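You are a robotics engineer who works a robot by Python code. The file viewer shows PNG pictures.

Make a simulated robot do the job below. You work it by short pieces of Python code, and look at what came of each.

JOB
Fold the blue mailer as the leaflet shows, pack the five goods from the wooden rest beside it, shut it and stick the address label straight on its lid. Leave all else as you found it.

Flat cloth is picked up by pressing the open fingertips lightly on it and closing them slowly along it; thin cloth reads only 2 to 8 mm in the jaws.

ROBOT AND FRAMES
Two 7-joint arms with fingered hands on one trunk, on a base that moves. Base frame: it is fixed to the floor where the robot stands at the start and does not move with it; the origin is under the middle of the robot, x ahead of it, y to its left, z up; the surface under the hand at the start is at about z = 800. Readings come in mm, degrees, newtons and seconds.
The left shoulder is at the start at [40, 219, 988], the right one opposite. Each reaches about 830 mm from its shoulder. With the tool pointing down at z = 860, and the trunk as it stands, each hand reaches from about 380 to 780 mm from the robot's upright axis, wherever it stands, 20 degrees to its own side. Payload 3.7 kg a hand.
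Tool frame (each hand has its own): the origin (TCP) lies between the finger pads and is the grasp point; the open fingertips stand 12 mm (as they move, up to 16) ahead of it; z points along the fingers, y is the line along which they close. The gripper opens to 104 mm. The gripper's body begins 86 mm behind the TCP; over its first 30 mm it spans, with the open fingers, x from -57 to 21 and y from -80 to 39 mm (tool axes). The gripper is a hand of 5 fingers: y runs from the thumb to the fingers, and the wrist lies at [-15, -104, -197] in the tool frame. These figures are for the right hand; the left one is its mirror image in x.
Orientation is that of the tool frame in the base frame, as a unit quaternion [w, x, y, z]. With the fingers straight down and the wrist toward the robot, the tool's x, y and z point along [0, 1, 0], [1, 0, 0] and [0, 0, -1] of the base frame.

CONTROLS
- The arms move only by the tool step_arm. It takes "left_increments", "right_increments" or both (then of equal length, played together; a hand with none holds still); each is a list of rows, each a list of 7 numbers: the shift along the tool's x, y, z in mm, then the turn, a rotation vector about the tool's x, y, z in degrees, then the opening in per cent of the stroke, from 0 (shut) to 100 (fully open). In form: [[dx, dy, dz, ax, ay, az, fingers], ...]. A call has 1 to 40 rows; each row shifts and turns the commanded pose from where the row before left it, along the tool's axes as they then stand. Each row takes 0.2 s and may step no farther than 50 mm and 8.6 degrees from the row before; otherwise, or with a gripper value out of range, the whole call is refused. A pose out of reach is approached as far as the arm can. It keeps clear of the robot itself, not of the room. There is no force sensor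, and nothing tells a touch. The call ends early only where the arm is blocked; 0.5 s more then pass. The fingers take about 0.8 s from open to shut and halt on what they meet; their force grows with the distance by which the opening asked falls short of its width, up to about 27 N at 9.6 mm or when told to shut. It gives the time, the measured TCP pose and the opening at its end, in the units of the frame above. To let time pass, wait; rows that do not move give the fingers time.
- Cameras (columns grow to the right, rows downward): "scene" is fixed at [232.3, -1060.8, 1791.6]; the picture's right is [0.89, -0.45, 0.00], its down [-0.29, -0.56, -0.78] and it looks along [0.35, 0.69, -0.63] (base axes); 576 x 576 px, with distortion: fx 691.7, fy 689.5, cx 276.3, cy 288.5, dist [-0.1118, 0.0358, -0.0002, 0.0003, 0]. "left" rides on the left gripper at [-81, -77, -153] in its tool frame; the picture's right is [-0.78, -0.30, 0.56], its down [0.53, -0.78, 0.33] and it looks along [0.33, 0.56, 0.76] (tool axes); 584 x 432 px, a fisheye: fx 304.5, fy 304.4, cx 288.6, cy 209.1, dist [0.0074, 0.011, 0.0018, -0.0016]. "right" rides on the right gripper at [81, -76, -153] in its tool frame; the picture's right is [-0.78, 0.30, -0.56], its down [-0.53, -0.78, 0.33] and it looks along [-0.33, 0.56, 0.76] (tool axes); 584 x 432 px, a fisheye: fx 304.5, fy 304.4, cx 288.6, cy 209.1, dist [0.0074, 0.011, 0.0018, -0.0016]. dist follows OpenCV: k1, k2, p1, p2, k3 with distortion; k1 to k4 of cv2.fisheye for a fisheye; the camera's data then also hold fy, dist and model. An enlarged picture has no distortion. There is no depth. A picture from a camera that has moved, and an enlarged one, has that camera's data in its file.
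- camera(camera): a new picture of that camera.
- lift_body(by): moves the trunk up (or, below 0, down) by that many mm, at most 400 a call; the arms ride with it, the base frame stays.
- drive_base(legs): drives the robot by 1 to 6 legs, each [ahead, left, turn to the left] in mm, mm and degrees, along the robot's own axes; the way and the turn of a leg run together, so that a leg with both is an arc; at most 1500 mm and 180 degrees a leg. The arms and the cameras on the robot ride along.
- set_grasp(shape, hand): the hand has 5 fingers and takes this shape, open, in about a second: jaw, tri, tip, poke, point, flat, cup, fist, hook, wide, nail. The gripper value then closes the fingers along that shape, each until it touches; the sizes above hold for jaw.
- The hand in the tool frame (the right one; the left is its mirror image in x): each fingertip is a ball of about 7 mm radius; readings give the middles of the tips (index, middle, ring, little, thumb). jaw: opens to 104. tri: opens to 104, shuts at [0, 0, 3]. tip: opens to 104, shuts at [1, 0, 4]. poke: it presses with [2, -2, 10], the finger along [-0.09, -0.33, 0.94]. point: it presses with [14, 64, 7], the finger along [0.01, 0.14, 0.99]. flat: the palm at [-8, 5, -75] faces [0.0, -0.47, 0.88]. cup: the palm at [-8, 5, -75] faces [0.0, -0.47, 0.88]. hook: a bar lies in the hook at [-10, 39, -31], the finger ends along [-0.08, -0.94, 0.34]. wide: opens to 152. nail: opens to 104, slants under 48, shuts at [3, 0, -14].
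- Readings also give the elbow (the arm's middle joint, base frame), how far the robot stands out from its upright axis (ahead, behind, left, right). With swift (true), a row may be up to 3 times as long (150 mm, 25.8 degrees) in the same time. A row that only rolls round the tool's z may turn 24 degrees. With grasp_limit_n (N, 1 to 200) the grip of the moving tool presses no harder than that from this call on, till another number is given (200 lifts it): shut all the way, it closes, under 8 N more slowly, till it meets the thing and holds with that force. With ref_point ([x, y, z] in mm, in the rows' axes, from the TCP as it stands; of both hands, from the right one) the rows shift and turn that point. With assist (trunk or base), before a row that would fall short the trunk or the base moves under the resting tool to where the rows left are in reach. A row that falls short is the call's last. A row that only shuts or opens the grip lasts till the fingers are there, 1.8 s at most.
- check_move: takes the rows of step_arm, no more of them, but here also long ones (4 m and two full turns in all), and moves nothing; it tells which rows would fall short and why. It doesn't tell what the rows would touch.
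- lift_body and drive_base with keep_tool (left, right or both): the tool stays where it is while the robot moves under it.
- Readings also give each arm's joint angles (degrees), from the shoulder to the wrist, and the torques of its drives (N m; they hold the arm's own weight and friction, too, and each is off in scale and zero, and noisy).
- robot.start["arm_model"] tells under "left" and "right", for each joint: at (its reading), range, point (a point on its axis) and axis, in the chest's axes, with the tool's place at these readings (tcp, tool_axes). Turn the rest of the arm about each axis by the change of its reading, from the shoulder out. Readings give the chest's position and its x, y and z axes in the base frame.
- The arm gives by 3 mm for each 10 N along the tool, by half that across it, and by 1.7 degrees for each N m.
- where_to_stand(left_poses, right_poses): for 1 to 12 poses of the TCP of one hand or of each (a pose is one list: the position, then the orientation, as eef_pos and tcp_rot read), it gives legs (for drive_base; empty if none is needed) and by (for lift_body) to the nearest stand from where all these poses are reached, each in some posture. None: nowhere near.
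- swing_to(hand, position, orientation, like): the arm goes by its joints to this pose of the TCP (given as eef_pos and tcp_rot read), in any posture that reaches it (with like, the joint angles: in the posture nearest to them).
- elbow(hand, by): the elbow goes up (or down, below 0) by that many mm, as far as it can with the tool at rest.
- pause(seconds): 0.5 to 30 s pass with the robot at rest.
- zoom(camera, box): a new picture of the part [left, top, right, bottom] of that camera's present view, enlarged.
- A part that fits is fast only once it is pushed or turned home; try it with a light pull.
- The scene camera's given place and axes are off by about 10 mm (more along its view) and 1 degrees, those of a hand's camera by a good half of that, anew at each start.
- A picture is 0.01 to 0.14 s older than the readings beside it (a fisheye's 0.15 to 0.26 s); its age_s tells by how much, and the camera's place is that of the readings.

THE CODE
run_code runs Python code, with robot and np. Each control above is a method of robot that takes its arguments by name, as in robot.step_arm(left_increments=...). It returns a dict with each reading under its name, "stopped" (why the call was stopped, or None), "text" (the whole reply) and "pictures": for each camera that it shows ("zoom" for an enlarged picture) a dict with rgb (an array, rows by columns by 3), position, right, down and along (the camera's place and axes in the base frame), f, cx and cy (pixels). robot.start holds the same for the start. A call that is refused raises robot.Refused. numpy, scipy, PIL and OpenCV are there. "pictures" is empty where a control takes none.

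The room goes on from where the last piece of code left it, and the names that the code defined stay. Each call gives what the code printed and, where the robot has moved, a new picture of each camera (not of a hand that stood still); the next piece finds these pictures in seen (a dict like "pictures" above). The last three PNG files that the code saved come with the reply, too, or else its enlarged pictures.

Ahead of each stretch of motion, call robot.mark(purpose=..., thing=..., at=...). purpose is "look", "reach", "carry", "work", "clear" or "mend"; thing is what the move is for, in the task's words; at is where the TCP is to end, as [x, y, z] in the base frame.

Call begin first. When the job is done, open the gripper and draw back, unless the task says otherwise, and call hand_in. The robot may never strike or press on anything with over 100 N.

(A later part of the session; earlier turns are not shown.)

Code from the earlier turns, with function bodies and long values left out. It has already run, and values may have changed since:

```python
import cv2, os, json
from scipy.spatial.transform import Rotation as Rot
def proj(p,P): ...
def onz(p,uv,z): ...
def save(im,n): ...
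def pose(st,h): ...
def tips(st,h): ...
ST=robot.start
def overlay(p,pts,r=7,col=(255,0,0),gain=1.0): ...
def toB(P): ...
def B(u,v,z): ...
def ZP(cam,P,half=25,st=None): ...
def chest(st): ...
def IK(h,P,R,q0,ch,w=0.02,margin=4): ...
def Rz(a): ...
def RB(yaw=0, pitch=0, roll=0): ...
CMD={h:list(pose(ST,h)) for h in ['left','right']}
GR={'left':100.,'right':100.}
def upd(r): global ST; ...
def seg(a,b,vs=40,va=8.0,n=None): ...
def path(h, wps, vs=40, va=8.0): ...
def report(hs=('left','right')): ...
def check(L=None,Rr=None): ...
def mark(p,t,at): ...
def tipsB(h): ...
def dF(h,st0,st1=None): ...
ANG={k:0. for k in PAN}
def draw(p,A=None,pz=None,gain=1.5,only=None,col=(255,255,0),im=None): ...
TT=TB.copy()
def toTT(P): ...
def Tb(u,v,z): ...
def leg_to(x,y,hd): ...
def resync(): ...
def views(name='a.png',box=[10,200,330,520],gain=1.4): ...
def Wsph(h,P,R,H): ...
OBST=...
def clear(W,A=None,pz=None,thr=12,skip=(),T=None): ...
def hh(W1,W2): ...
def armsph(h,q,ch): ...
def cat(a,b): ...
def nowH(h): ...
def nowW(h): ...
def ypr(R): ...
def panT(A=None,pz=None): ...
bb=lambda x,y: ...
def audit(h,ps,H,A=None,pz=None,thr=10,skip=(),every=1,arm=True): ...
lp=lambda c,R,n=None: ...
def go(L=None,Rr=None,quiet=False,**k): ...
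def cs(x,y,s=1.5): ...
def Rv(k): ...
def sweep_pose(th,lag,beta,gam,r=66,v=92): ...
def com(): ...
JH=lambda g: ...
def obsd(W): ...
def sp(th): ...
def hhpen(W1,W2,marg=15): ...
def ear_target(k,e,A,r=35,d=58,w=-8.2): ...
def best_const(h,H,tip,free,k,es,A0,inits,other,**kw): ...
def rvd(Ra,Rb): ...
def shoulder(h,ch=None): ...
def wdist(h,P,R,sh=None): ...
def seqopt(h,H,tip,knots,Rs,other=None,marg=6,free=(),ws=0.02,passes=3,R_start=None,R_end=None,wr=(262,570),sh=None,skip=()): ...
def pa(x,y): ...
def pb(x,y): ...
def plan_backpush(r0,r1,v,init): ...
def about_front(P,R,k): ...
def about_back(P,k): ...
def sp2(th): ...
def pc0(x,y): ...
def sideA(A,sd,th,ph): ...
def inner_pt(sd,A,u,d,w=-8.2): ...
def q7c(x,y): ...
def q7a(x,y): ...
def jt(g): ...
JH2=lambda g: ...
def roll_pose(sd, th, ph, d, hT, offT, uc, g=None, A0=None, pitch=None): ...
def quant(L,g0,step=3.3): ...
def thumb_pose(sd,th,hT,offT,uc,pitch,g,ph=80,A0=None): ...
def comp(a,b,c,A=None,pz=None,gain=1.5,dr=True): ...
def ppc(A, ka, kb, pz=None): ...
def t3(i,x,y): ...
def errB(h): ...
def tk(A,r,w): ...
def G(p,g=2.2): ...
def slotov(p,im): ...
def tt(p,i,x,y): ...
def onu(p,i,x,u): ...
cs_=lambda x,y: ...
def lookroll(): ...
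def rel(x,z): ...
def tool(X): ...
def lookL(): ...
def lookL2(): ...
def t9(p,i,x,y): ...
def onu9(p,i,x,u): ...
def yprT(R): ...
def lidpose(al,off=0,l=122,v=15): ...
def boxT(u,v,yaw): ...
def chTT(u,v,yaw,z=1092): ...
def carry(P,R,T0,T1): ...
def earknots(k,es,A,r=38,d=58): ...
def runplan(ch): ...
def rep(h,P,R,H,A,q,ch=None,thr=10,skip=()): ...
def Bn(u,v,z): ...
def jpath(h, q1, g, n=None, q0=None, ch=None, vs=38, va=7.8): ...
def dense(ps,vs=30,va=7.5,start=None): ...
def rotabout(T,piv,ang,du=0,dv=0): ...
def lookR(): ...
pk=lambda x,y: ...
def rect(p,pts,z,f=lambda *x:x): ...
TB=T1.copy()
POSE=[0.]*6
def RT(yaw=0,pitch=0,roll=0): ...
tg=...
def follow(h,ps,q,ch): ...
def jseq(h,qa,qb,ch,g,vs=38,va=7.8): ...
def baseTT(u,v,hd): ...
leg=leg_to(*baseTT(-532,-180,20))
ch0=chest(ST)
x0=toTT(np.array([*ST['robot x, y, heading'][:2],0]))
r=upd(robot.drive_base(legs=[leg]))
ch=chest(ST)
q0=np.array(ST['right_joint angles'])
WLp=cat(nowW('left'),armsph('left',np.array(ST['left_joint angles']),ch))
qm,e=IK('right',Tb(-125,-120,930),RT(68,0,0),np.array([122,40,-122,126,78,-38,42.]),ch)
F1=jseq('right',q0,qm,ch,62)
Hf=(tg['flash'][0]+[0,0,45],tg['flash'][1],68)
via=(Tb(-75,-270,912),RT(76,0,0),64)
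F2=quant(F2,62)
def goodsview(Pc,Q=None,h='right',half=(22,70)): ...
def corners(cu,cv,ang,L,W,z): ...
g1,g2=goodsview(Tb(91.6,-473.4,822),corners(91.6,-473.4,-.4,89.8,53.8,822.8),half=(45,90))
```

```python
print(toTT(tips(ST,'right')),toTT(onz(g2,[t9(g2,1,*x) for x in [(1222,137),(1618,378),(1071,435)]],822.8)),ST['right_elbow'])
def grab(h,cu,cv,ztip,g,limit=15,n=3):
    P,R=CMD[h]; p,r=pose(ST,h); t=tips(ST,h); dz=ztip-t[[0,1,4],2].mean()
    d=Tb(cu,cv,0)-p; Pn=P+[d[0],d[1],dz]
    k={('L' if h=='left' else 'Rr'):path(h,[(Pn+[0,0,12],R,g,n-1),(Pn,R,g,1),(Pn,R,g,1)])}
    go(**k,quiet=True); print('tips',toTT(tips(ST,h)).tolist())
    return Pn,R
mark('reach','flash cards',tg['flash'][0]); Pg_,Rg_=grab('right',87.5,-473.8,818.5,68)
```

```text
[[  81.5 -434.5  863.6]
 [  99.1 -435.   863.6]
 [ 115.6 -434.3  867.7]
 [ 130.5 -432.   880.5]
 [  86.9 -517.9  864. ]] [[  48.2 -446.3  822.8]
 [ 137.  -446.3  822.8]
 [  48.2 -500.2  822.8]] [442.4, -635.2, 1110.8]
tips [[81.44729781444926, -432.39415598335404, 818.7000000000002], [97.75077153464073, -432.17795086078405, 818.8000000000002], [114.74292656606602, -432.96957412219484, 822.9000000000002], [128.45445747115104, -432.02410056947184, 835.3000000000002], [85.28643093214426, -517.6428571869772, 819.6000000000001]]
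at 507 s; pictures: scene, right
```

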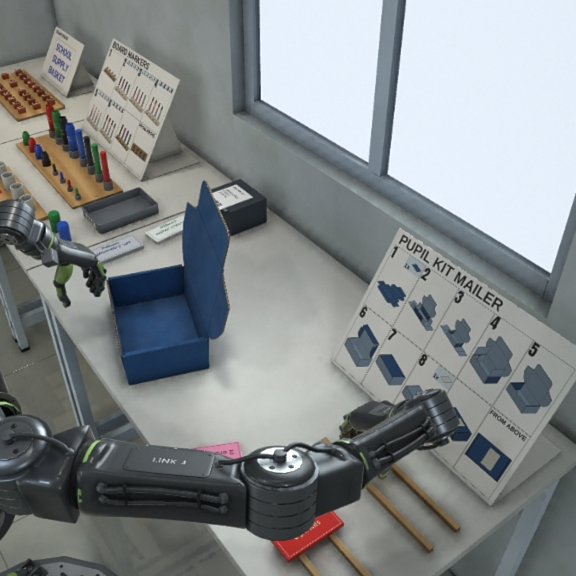

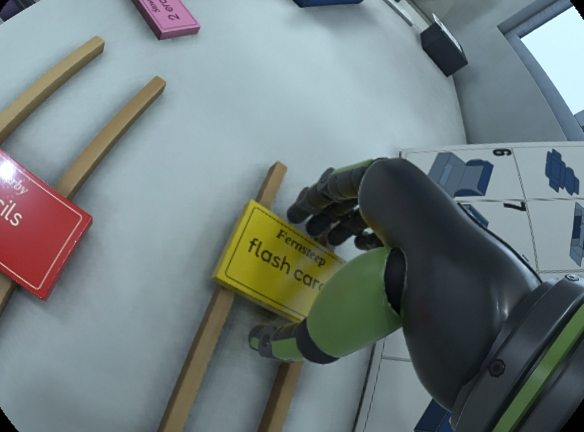

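```python
def dT_(u,v,z=0): return TT[:3,:3]@np.array([u,v,z],float)
P1=Pg_+dT_(0,1.5,-1.5)
go(Rr=[(P1,Rg_,60),(P1,Rg_,0),(P1,Rg_,0)],grasp_limit_n=15,quiet=True); print(ST['right_finger_gap'],toTT(tips(ST,'right')).round(1))
mark('carry','flash cards',P1+[0,0,45]); go(Rr=path('right',[(P1+[0,0,12],Rg_,0,1),(P1+dT_(-8,8,45),Rg_,0,1)]))
g2=ZP('right',pose(ST,'right')[0]-[0,0,5],100); g1=ZP('left',pose(ST,'right')[0],25)
save(np.hstack([cv2.resize(overlay(p,tips(ST,'right'),gain=1.6),(900,900),interpolation=cv2.INTER_CUBIC) for p in (g1,g2)]),'b.png')
```

```text
49.2 [[  80.7 -439.7  817.4]
 [  97.7 -441.1  818.2]
 [ 114.2 -441.8  821.8]
 [ 129.4 -430.2  835.1]
 [  85.5 -505.2  819.3]]
right B [ 273.7 -419.1  867.8] err [ 0.9 -0.6 -1.5] rot [ 0.   0.  -0.2] gap 48.9 q [102, 68, -115, 61, 138, -75, -87]
at 510 s; pictures: scene, right, b.png
```

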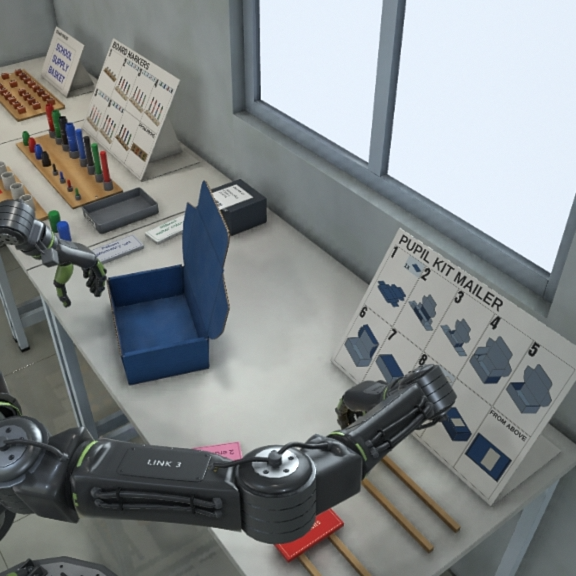

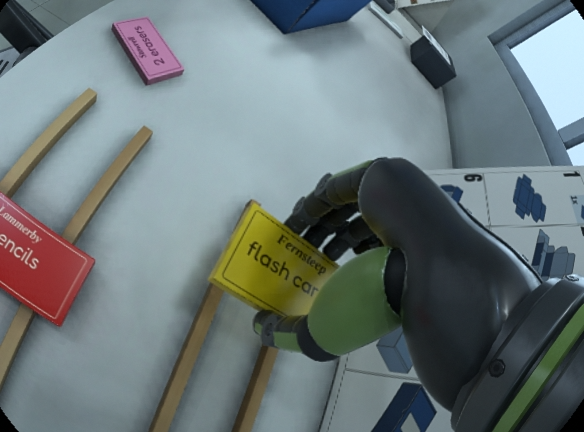

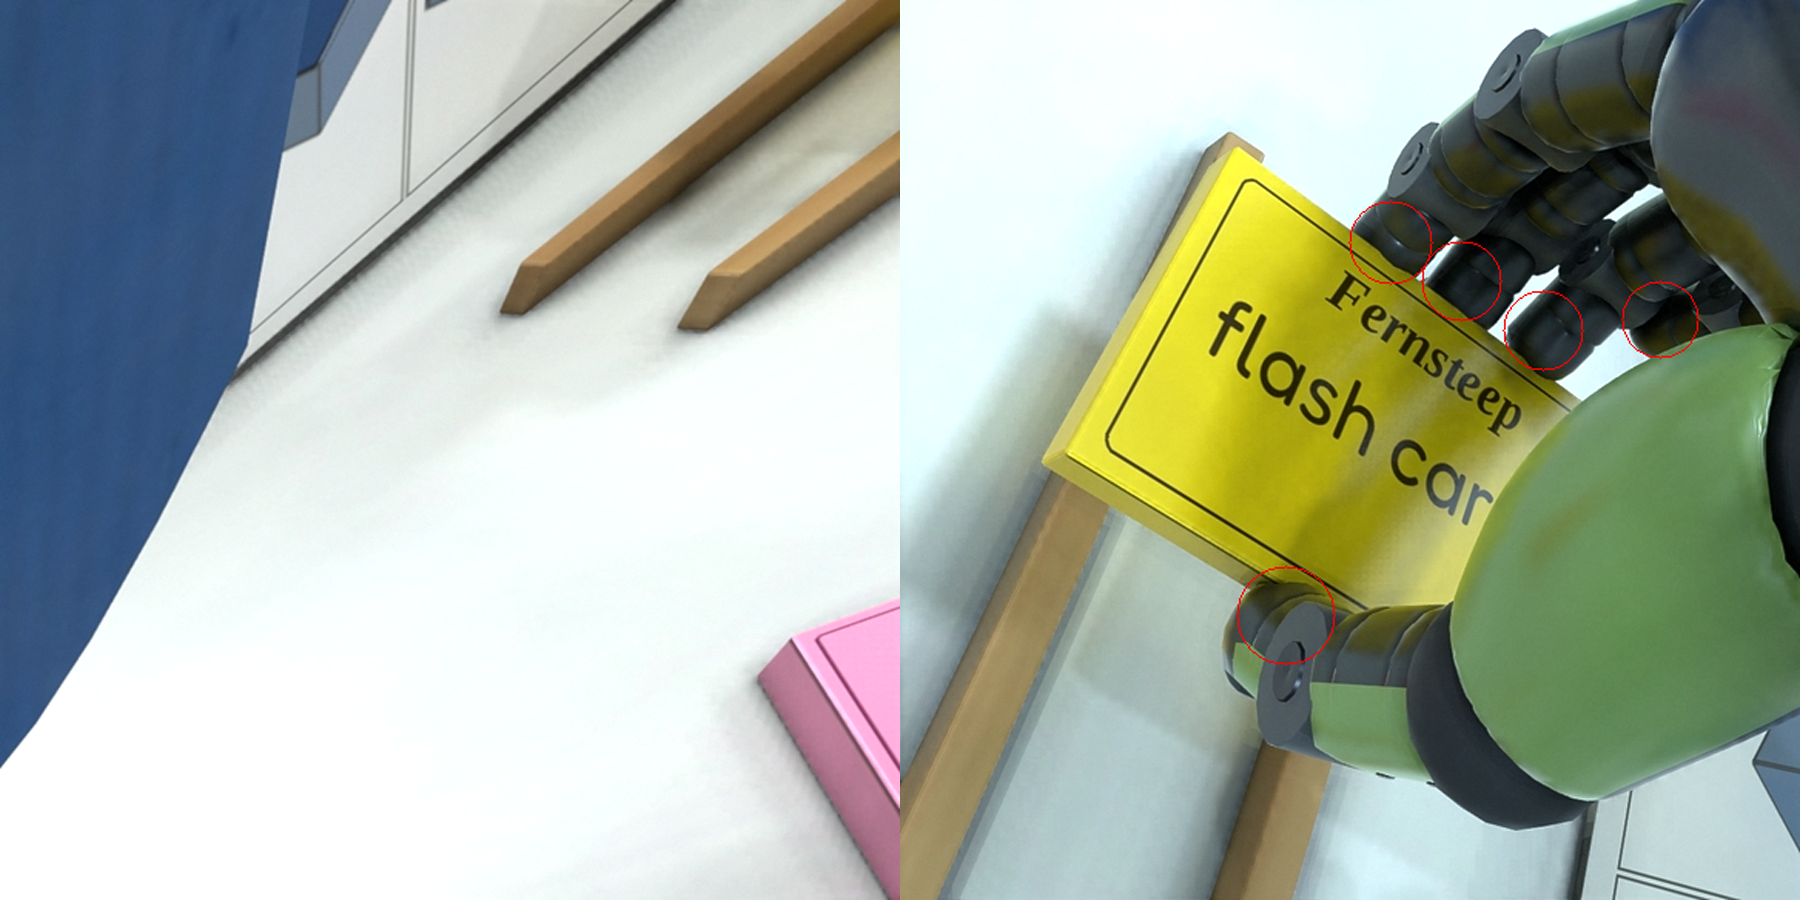

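```python
def withitem(H,L,W,Tk,x0,zb):   # item as spheres in the (right-hand) tool frame; zb = tool z of its underside
    xs=np.linspace(-L/2+5,L/2-5,9)+x0; S=[(x,y,zb-5) for x in xs for y in (-W/2+5,0,W/2-5)]
    return np.r_[H[0],S],np.r_[H[1],[6.]*len(S)],np.r_[H[2],['item']*len(S)]
Rb=RB(90,0,0); Hv=(B(3,-48,912),Rb,0); via=(Tb(-80,-255,910),RT(75,0,0),0)
C1=seg((*CMD['right'],0),via,vs=42)+seg(via,Hv,vs=38)
Hi=withitem(JH2(50),90,54,10.6,-5,12.5)
audit('right',C1,Hi,thr=22,every=2)
WLp=cat(nowW('left'),armsph('left',np.array(ST['left_joint angles']),ch))
for z in (912,870,840,816): print(z,clear(Wsph('right',B(3,-48,z),Rb,JH2(62)),thr=15),hh(Wsph('right',B(3,-48,z),Rb,JH2(62)),WLp))
```

```text
0 ik 0 [106, 72, -116, 74, 134, -69, -77] []
2 ik 0 [111, 76, -117, 95, 125, -60, -57] []
4 ik 0 [115, 76, -118, 110, 114, -53, -35] []
6 ik 0 [118, 72, -118, 123, 101, -47, -9] []
8 ik 0 [115, 58, -117, 120, 96, -42, 4] [('fR', 'little3', 6.7)]
10 ik 0 [113, 45, -116, 113, 93, -40, 15] [('back', 'item', 21.2), ('eBR', 'item', 19.0), ('lid', 'item', 14.9), ('fR', 'item', 12.7), ('oR', 'item', 16.0), ('sR', 'middleT', 15.4), ('iR', 'middleT', 15.4)]
12 ik 0 [111, 33, -114, 105, 91, -39, 21] [('oR', 'thumbT', 17.9), ('sR', 'thumbT', 16.4), ('iR', 'thumbT', 16.4)]
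13 ik 0 [110, 27, -113, 99, 92, -39, 23] []
912 [] (58.5, 'cam', 'cam')
870 [] (72.6, 'cam', 'cam')
840 [] (90.0, 'cam', 'cam')
816 [('floor', 'middleT', -1.1), ('table', 'middleT', 0.9)] (94.6, 'palm', 'index2')
at 510 s; pictures: none, as the robot has not moved
```

```python
via=(Tb(-95,-262,912),RT(76,0,0),0); via2=(B(-24,-125,918),Rb,0)
C1=seg((*CMD['right'],0),via,vs=42)+seg(via,via2,vs=42)+seg(via2,Hv,vs=32)
mn=min([x[2] for p,r_,g in C1 for x in clear(Wsph('right',p,r_,Hi),thr=40)]); print(mn); assert mn>14
Pd=B(3,-48,816)
mark('carry','flash cards',Pd); go(Rr=C1+seg(Hv,(B(3,-48,832),Rb,0),vs=28))
def inview(h='right'):
    o='left' if h=='right' else 'right'
    a=ZP(h,B(0,0,815)*0.3+pose(ST,h)[0]*0.7,130); b=ZP(o,B(0,0,830),100); c=ZP('scene',B(0,0,840),62)
    save(np.hstack([cv2.resize(draw(x,gain=1.7,only=['floor','iL','iR','front','back']),(640,640)) for x in (a,b,c)]),'b.png'); return a,b,c
i1,i2,i3=inview()
```

```text
20.2
right B [  3.  -48.7 831.5] err [ 0.  -0.7 -0.5] rot [-0.1 -0.1 -0.4] gap 48.4 q [102, 27, -117, 99, 78, -33, 30]
at 515 s; pictures: scene, right, b.png
```

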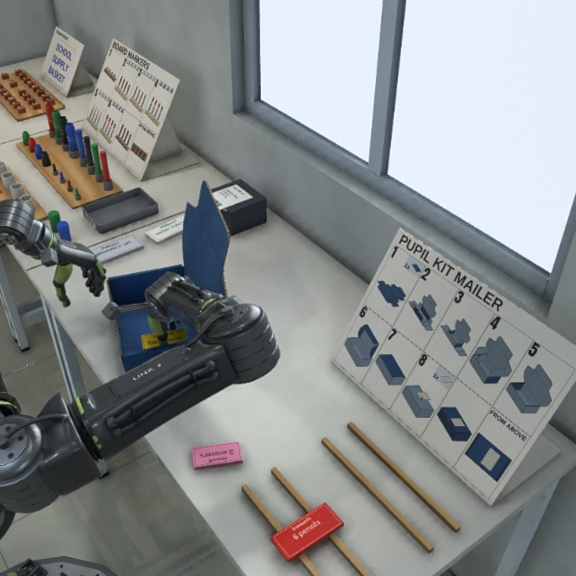

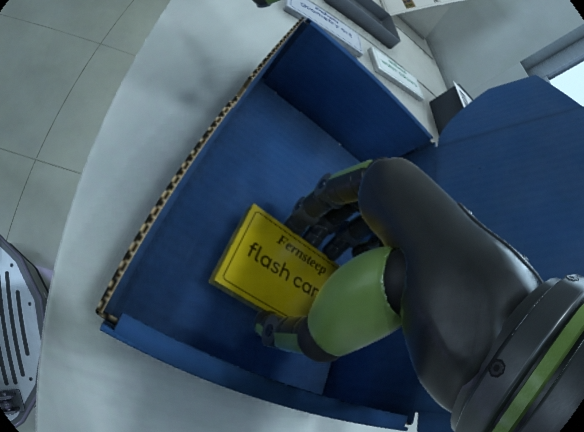

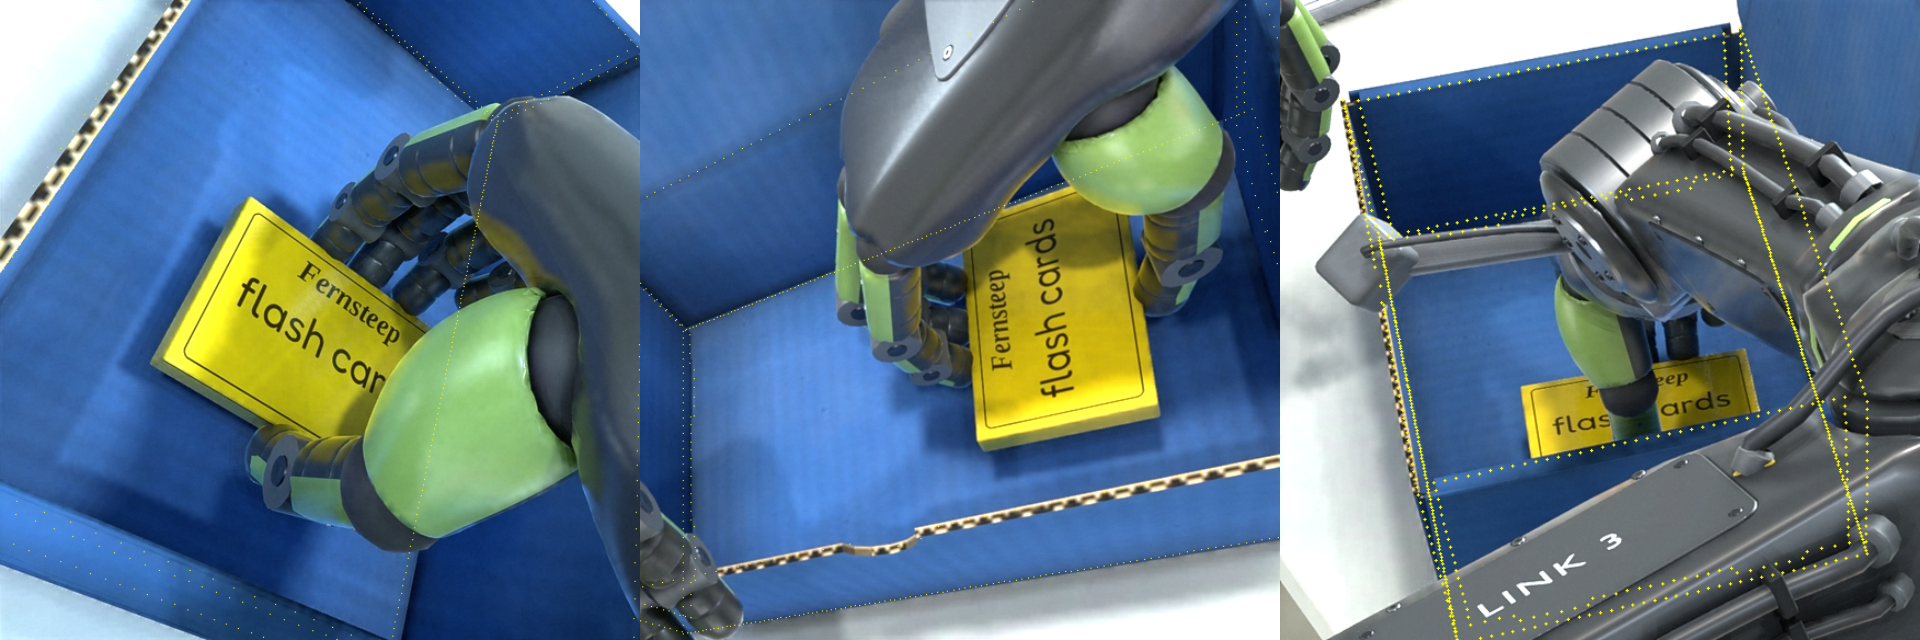

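```python
Pd=B(3,-53,816.3)
go(Rr=[(Pd+[0,0,6],Rb,0),(Pd,Rb,0),(Pd,Rb,0)]); print(tipsB('right')[[0,1,4]])
Hp=(Tb(-85,-531.2,868),RT(90.2,0,0),62); up1=(B(0,-53,903),Rb,62); via2=(B(-30,-130,918),Rb,62)
D1=[(Pd,Rb,62)]+seg((Pd,Rb,62),up1,vs=32); D2=seg(up1,via2,vs=42)+seg(via2,Hp,vs=44)
mn=min([x[2] for p,r_,g in D1[2:]+D2 for x in clear(Wsph('right',p,r_,JH2(62)),thr=40)]); print(mn); assert mn>8
mark('clear','flash cards',up1[0]); go(Rr=D1,quiet=True)
mark('reach','pencils',Tb(-85,-531,826)); go(Rr=D2)
g1,g2=goodsview(Tb(-80.4,-531.2,822),corners(-80.4,-531.2,.2,109.8,46.9,822.2),half=(45,100))
```

```text
right B [  2.2 -54.9 815.6] err [-0.8 -1.9 -0.7] rot [-0.1 -0.  -0.3] gap 48.4 q [100, 27, -118, 100, 75, -31, 32]
[[ -4.  -23.7 811.8]
 [ 13.1 -24.8 811.6]
 [  1.8 -88.8 813. ]]
15.9
right B [ 138.1 -536.8  865.4] err [-1.  -0.4 -2.6] rot [ 0.1  0.  -0.3] gap 64.8 q [119, 104, -117, 97, 120, -83, -77]
at 521 s; pictures: scene, right, b.png
```

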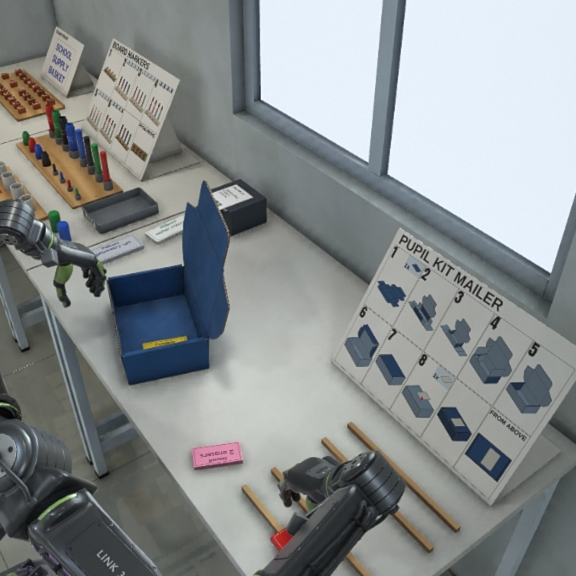

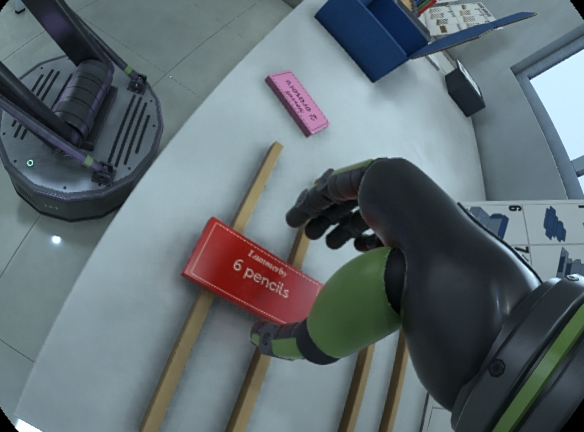

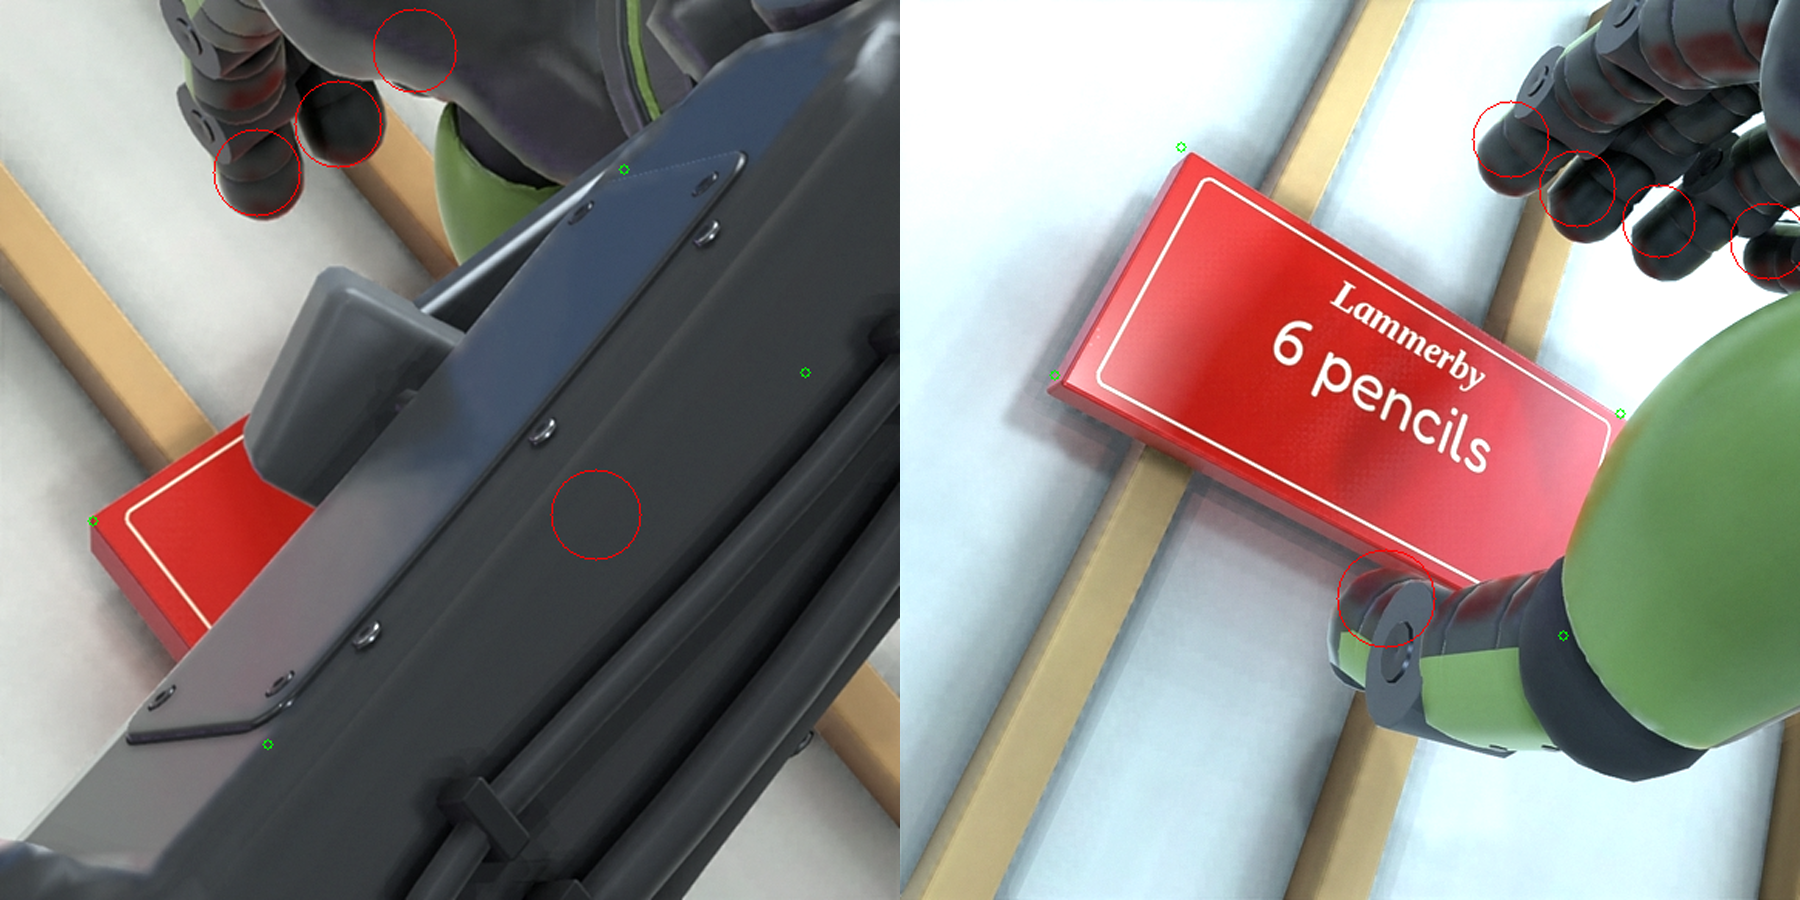

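```python
Pg_,Rg_=grab('right',-85,-530.6,817.5,62)
go(Rr=[(Pg_,Rg_,52),(Pg_,Rg_,0),(Pg_,Rg_,0)],quiet=True); t=toTT(tips(ST,'right')); print(ST['right_finger_gap'],t.round(1)); hb=t[[0,1,4],2].mean()-812.2; print(hb)
mark('carry','pencils',B(3,-55,825)); go(Rr=path('right',[(Pg_+[0,0,12],Rg_,0,1),(Pg_+dT_(-2,12,45),Rg_,0,1)]))
g2=ZP('right',pose(ST,'right')[0]-[0,0,5],100); g1=ZP('scene',B(0,-40,815),30)
save(np.hstack([cv2.resize(overlay(p,tips(ST,'right'),gain=1.6),(900,900),interpolation=cv2.INTER_CUBIC) for p in (g1,g2)]),'b.png')
```

```text
tips [[-90.09514994976011, -492.82372622288227, 817.1937898523709], [-73.89631506549708, -493.1439657516651, 816.7634469233147], [-57.386526044765226, -491.67473265269825, 821.036410835147], [-41.662274556578126, -490.2214859347576, 833.21080975719], [-83.79736604961961, -572.0333207529075, 817.7115275621721]]
42.8 [[ -90.5 -503.   817.3]
 [ -73.5 -502.   816.5]
 [ -56.8 -502.6  819.4]
 [ -40.9 -506.1  833. ]
 [ -84.9 -559.8  817.7]]
4.953506662268637
right B [ 132.8 -525.5  868.7] err [-1.5 -0.9  0. ] rot [ 0.  -0.1 -0.4] gap 41.4 q [120, 104, -118, 100, 119, -82, -75]
at 524 s; pictures: scene, right, b.png
```

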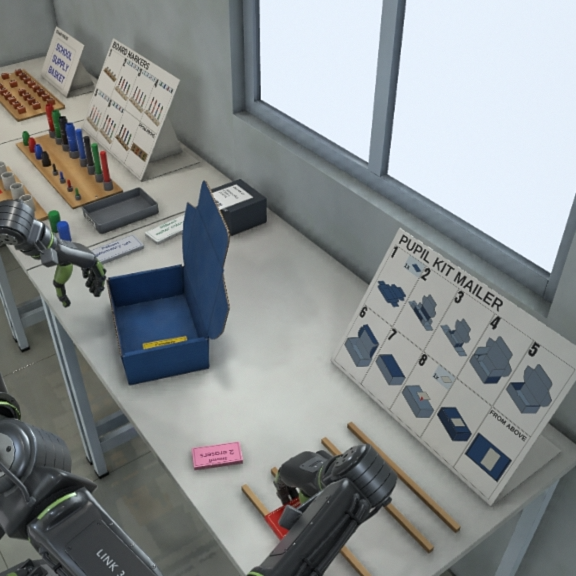

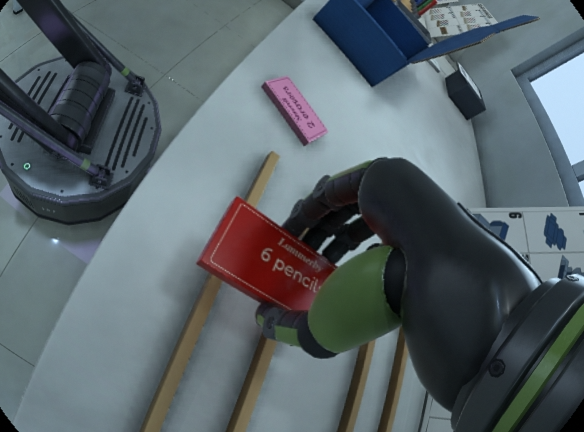

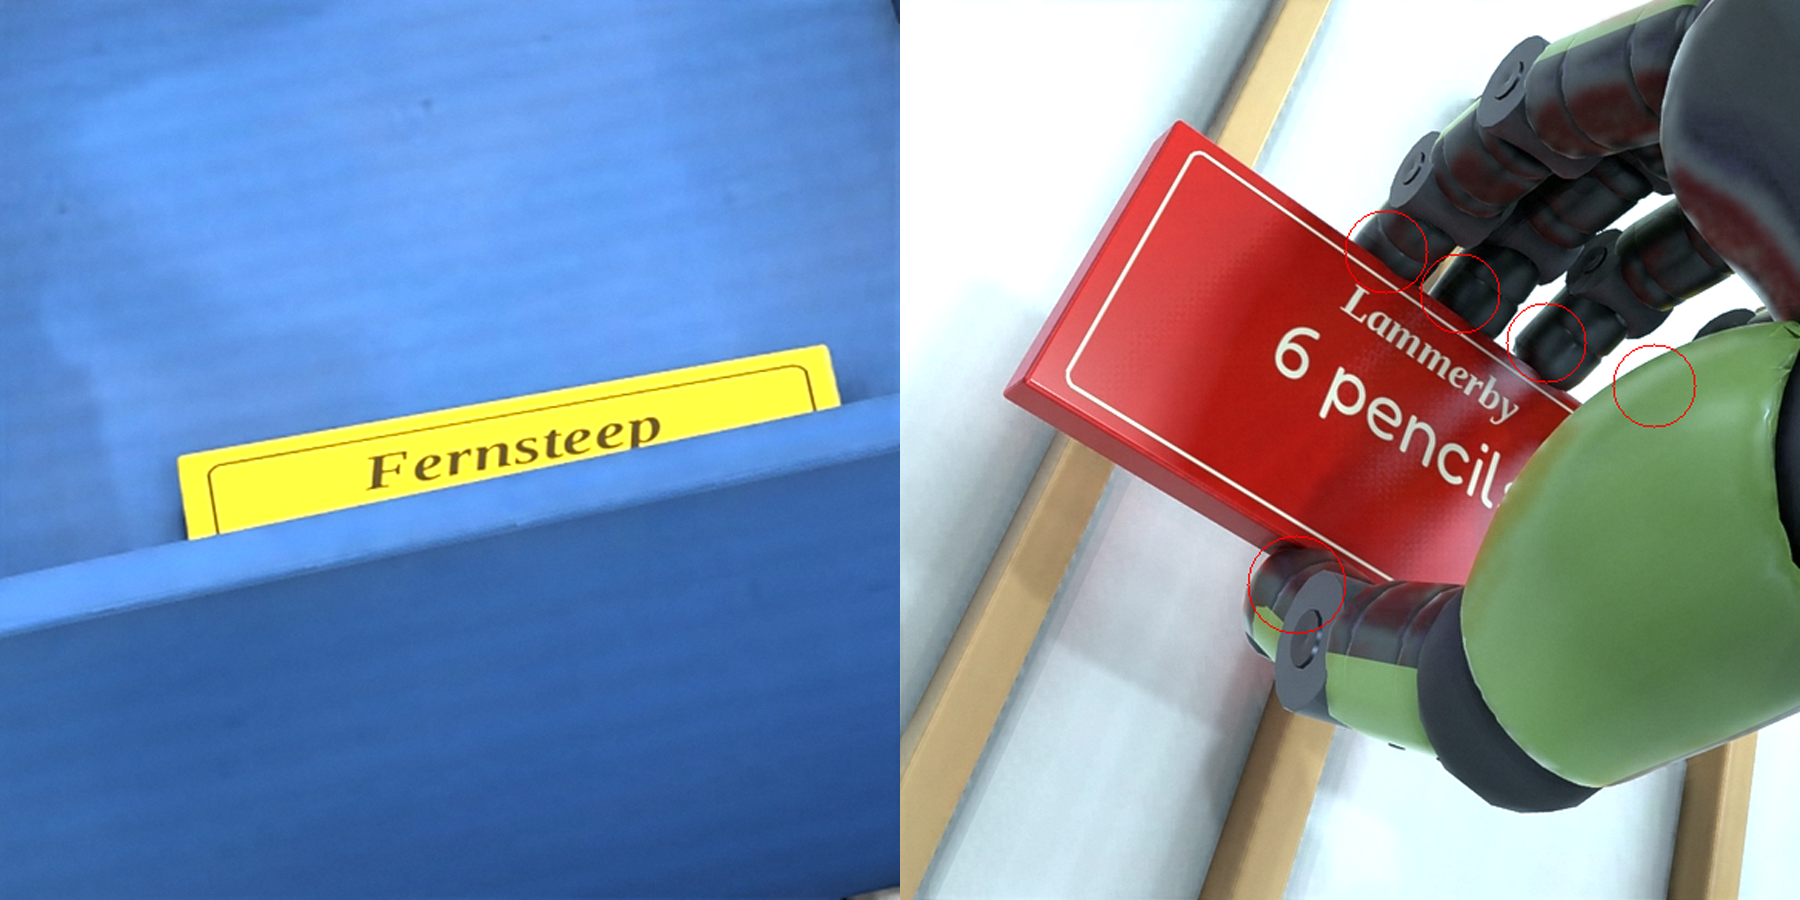

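```python
import inspect
report()
print(CMD, GR)
```

```text
<lambda> (g)
left B [-137.    26.8  920.8] err [-0.4 -1.7 -0.9] rot [0.2 0.  0.2] gap 46.8 q [67, 44, -55, 124, 58, -96, 52]
right B [ 132.8 -525.5  868.7] err [-1.5 -0.9  0. ] rot [ 0.  -0.1 -0.4] gap 41.4 q [120, 104, -118, 100, 119, -82, -75]
{'left': [array([356.3,  47.6, 921.7]), array([[-0.2,  1. , -0.1],
       [ 1. ,  0.2, -0. ],
       [ 0. , -0.1, -1. ]])], 'right': [array([ 533.7, -542.2,  868.7]), array([[-1. , -0.2,  0. ],
       [-0.2,  1. ,  0. ],
       [ 0. ,  0. , -1. ]])]} {'left': np.float64(45.0), 'right': np.float64(0.0)}
at 524 s; pictures: none, as the robot has not moved
```

```python
a,b,c=views()
print(OBST); print(ANG, POSE)
print(toTT(tips(ST,'right')).round(1).tolist())
print(toTT(CMD['right'][0]), yprT(CMD['right'][1]))
```

```text
{'geometry': ((-62, 73), (317, 372), 812.5), 'water': ((98, 235), (310, 380), 812.5), 'erasers': ((-153, -58), (-346, -277), 810.5), 'disp': ((245, 400), (238, 358), 865), 'tray': ((10, 182), (438, 546), 830), 'caps': ((-155, -50), (445, 545), 855), 'rails': ((-130, 130), (-680, -395), 823), 'leaflet': ((198, 395), (-670, -246), 1100), 'markers': ((0, 150), (600, 1100), 930), 'table': ((-197, 440), (-700, 1200), 800.4), 'wall': ((425, 600), (-900, 1500), 2000)}
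{'floor': 0.0, 'front': np.float64(87.46110420766676), 'back': np.float64(86.08679305782951), 'eFL': 90, 'eFR': 90, 'eBL': 90, 'eBR': 90, 'lid': np.float64(-10.418744161365629), 'fL': 0, 'fR': 0, 'tuck': 4, 'oL': 90, 'sL': 88, 'iL': 92, 'oR': 90, 'sR': 90, 'iR': 90} [0.0, 0.0, 0.0, 0.0, 0.0, 0.0]
[[-92.8, -491.7, 864.4], [-76.9, -490.6, 865.0], [-59.3, -491.3, 868.4], [-44.2, -494.3, 880.6], [-88.3, -547.5, 865.0]]
[ -85.9 -518.5  868.7] [90, 0, 0]
at 524 s; pictures: a.png
```

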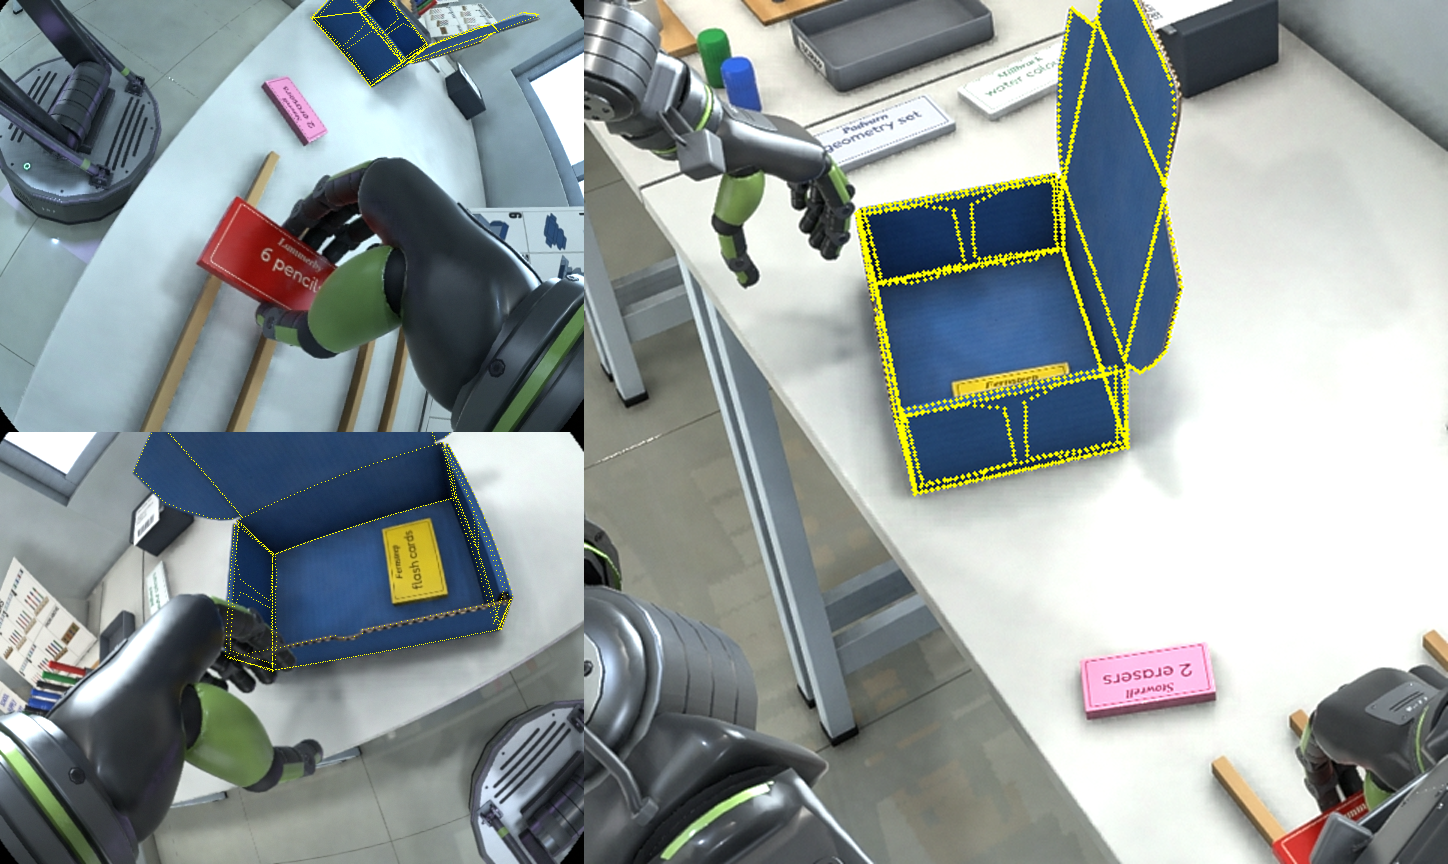

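```python
cs_=lambda x,y:((x-584)*c['rgb'].shape[1]/864,y*c['rgb'].shape[0]/864)
Q=toB(onz(b,[(382,522-432),(431,517-432),(447,597-432),(391,603-432)],813)); print(Q, Q.mean(0))
Hp=withitem(JH2(41.4/1.04),110,47,10,-5,9.3)
R0=CMD['right'][1]
print(ypr(Rb))
Rm=R0@Rot.from_rotvec(Rot.from_matrix(R0.T@Rb).as_rotvec()*0.6).as_matrix()
wps=[(Tb(-90,-440,892),R0@Rot.from_rotvec(Rot.from_matrix(R0.T@Rb).as_rotvec()*0.2).as_matrix(),0),(Tb(-95,-262,912),Rm,0),(B(-24,-125,918),Rb,0),(B(3,-54,912),Rb,0),(B(3,-54,840),Rb,0)]
Lp=path('right',wps,vs=42)
audit('right',Lp,Hp,thr=14,skip=('rails',))
check(Rr=Lp)
```

```text
[[ 62.9 -31.5 813. ]
 [ 51.1 -85.8 813. ]
 [-43.2 -78.8 813. ]
 [-36.7 -24.  813. ]] [  8.5 -55.  813. ]
[-9, 0, 0]
0 ik 0 [121, 102, -118, 106, 118, -78, -66] []
1 ik 0 [121, 100, -117, 111, 117, -73, -57] []
2 ik 0 [121, 96, -118, 116, 115, -68, -50] []
3 ik 0 [120, 92, -118, 119, 114, -63, -42] []
4 ik 0 [120, 87, -119, 122, 111, -58, -33] []
5 ik 0 [119, 81, -119, 124, 108, -53, -24] []
6 ik 0 [119, 74, -119, 124, 104, -49, -15] []
7 ik 0 [118, 68, -119, 125, 100, -45, -5] []
8 ik 0 [117, 61, -118, 125, 95, -42, 5] []
9 ik 0 [117, 53, -118, 123, 91, -41, 15] []
10 ik 0 [116, 46, -117, 121, 87, -40, 25] []
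11 ik 0 [115, 39, -115, 118, 84, -40, 32] []
12 ik 0 [112, 34, -114, 110, 87, -40, 28] []
13 ik 0 [109, 29, -112, 101, 91, -40, 23] []
14 ik 0 [106, 28, -115, 101, 85, -36, 26] []
15 ik 0 [102, 28, -117, 100, 79, -34, 29] []
every row is in reach
right fingertips at the last pose, as now bent (base frame): [[479.0, -28.0, 835.0], [495.0, -31.0, 835.0], [512.0, -33.0, 839.0], [526.0, -40.0, 851.0], [474.0, -85.0, 836.0]]
at 524 s; pictures: scene
```

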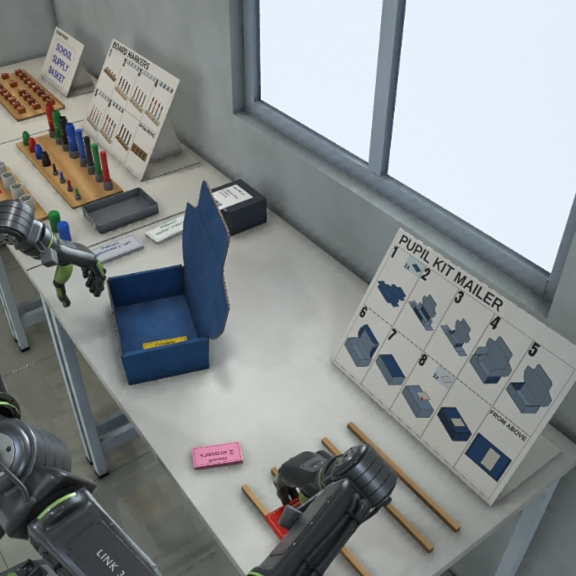

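```python
print(TB[:3,:3].T@Rb, TB[:3,:3].T@RB(90,0,0))
```

```text
[[-1.  0.  0.]
 [ 0.  1.  0.]
 [ 0.  0. -1.]] [[ 0.2 -1.   0. ]
 [-1.  -0.2  0. ]
 [ 0.   0.  -1. ]]
at 524 s; pictures: none, as the robot has not moved
```

```python
R0=np.array([[0,1,0],[1,0,0],[0,0,-1.]])
print(ypr(Rb), np.abs(Rb-RB(90,0,0)).max())
assert np.abs(Rb-RB(90,0,0)).max()<1e-3
mark('carry','pencils',B(3,-54,823))
_=go(Rr=Lp[:-1]+path('right',[(B(3,-54,845),Rb,0,1)])[:0]+[(B(3,-54,845),Rb,0)])
print(tipsB('right').round(1).tolist())
a,b,c=views()
```

```text
[90, 0, 0] 0.0
right B [  3.6 -53.  843.9] err [ 0.6  1.  -1.1] rot [ 0.2 -0.1 -0.1] gap 40.4 q [104, 27, -118, 101, 79, -32, 30]
[[-1.7, -25.8, 839.7], [14.2, -24.7, 840.3], [31.9, -25.7, 843.9], [46.9, -28.4, 855.9], [3.2, -82.0, 840.6]]
at 529 s; pictures: scene, right, a.png
```

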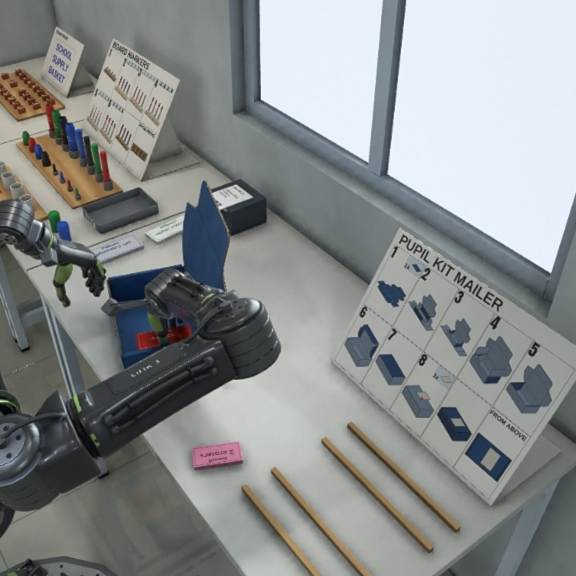

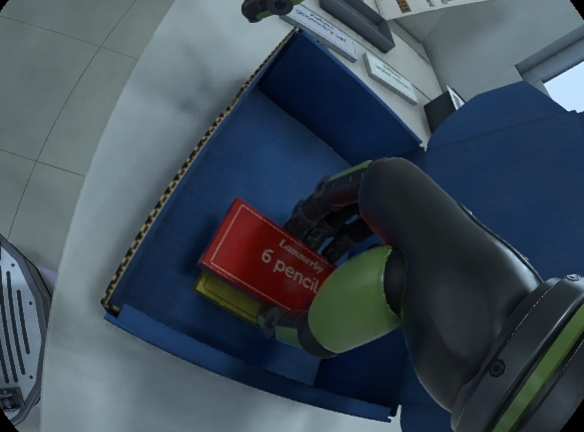

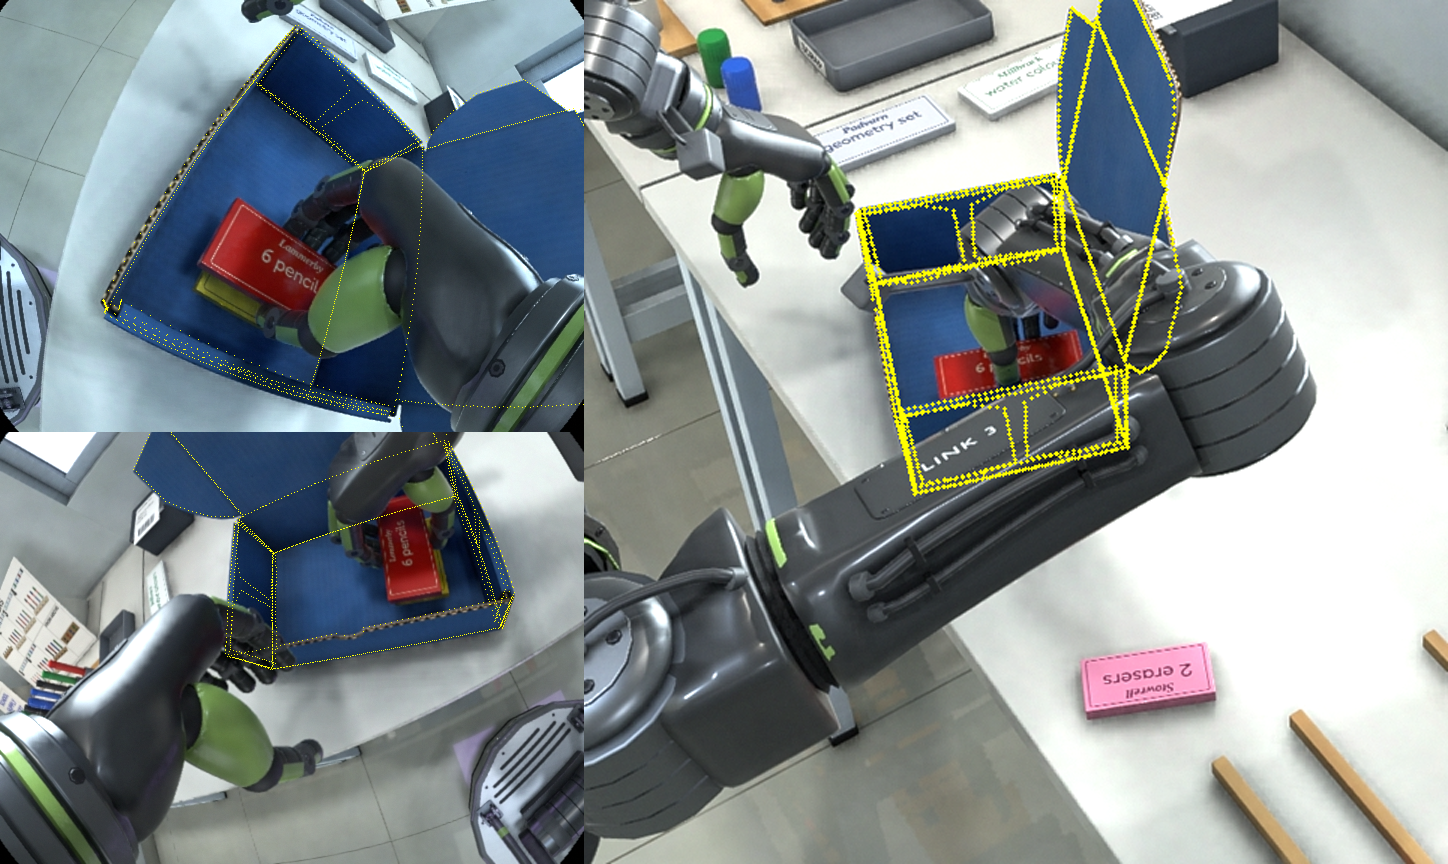

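```python
st0=ST
_=go(Rr=path('right',[(B(3,-54.5,830),Rb,0,1),(B(3,-54.5,824.3),Rb,0,1)]))
print(tipsB('right').round(1).tolist(), dF('right',st0))
s,r_=goodsview(B(5,-54,820),h='left',half=(22,50))
```

```text
right B [  2.7 -53.9 824. ] err [-0.3  0.6 -0.3] rot [ 0.2 -0.1 -0.1] gap 40.4 q [102, 27, -119, 100, 76, -31, 32]
[[-2.7, -26.7, 819.8], [13.2, -25.6, 820.4], [30.9, -26.6, 824.0], [46.0, -29.3, 836.0], [2.2, -82.9, 820.7]] [ 0.  -0.1 -0.3]
at 529 s; pictures: scene, right, b.png
```

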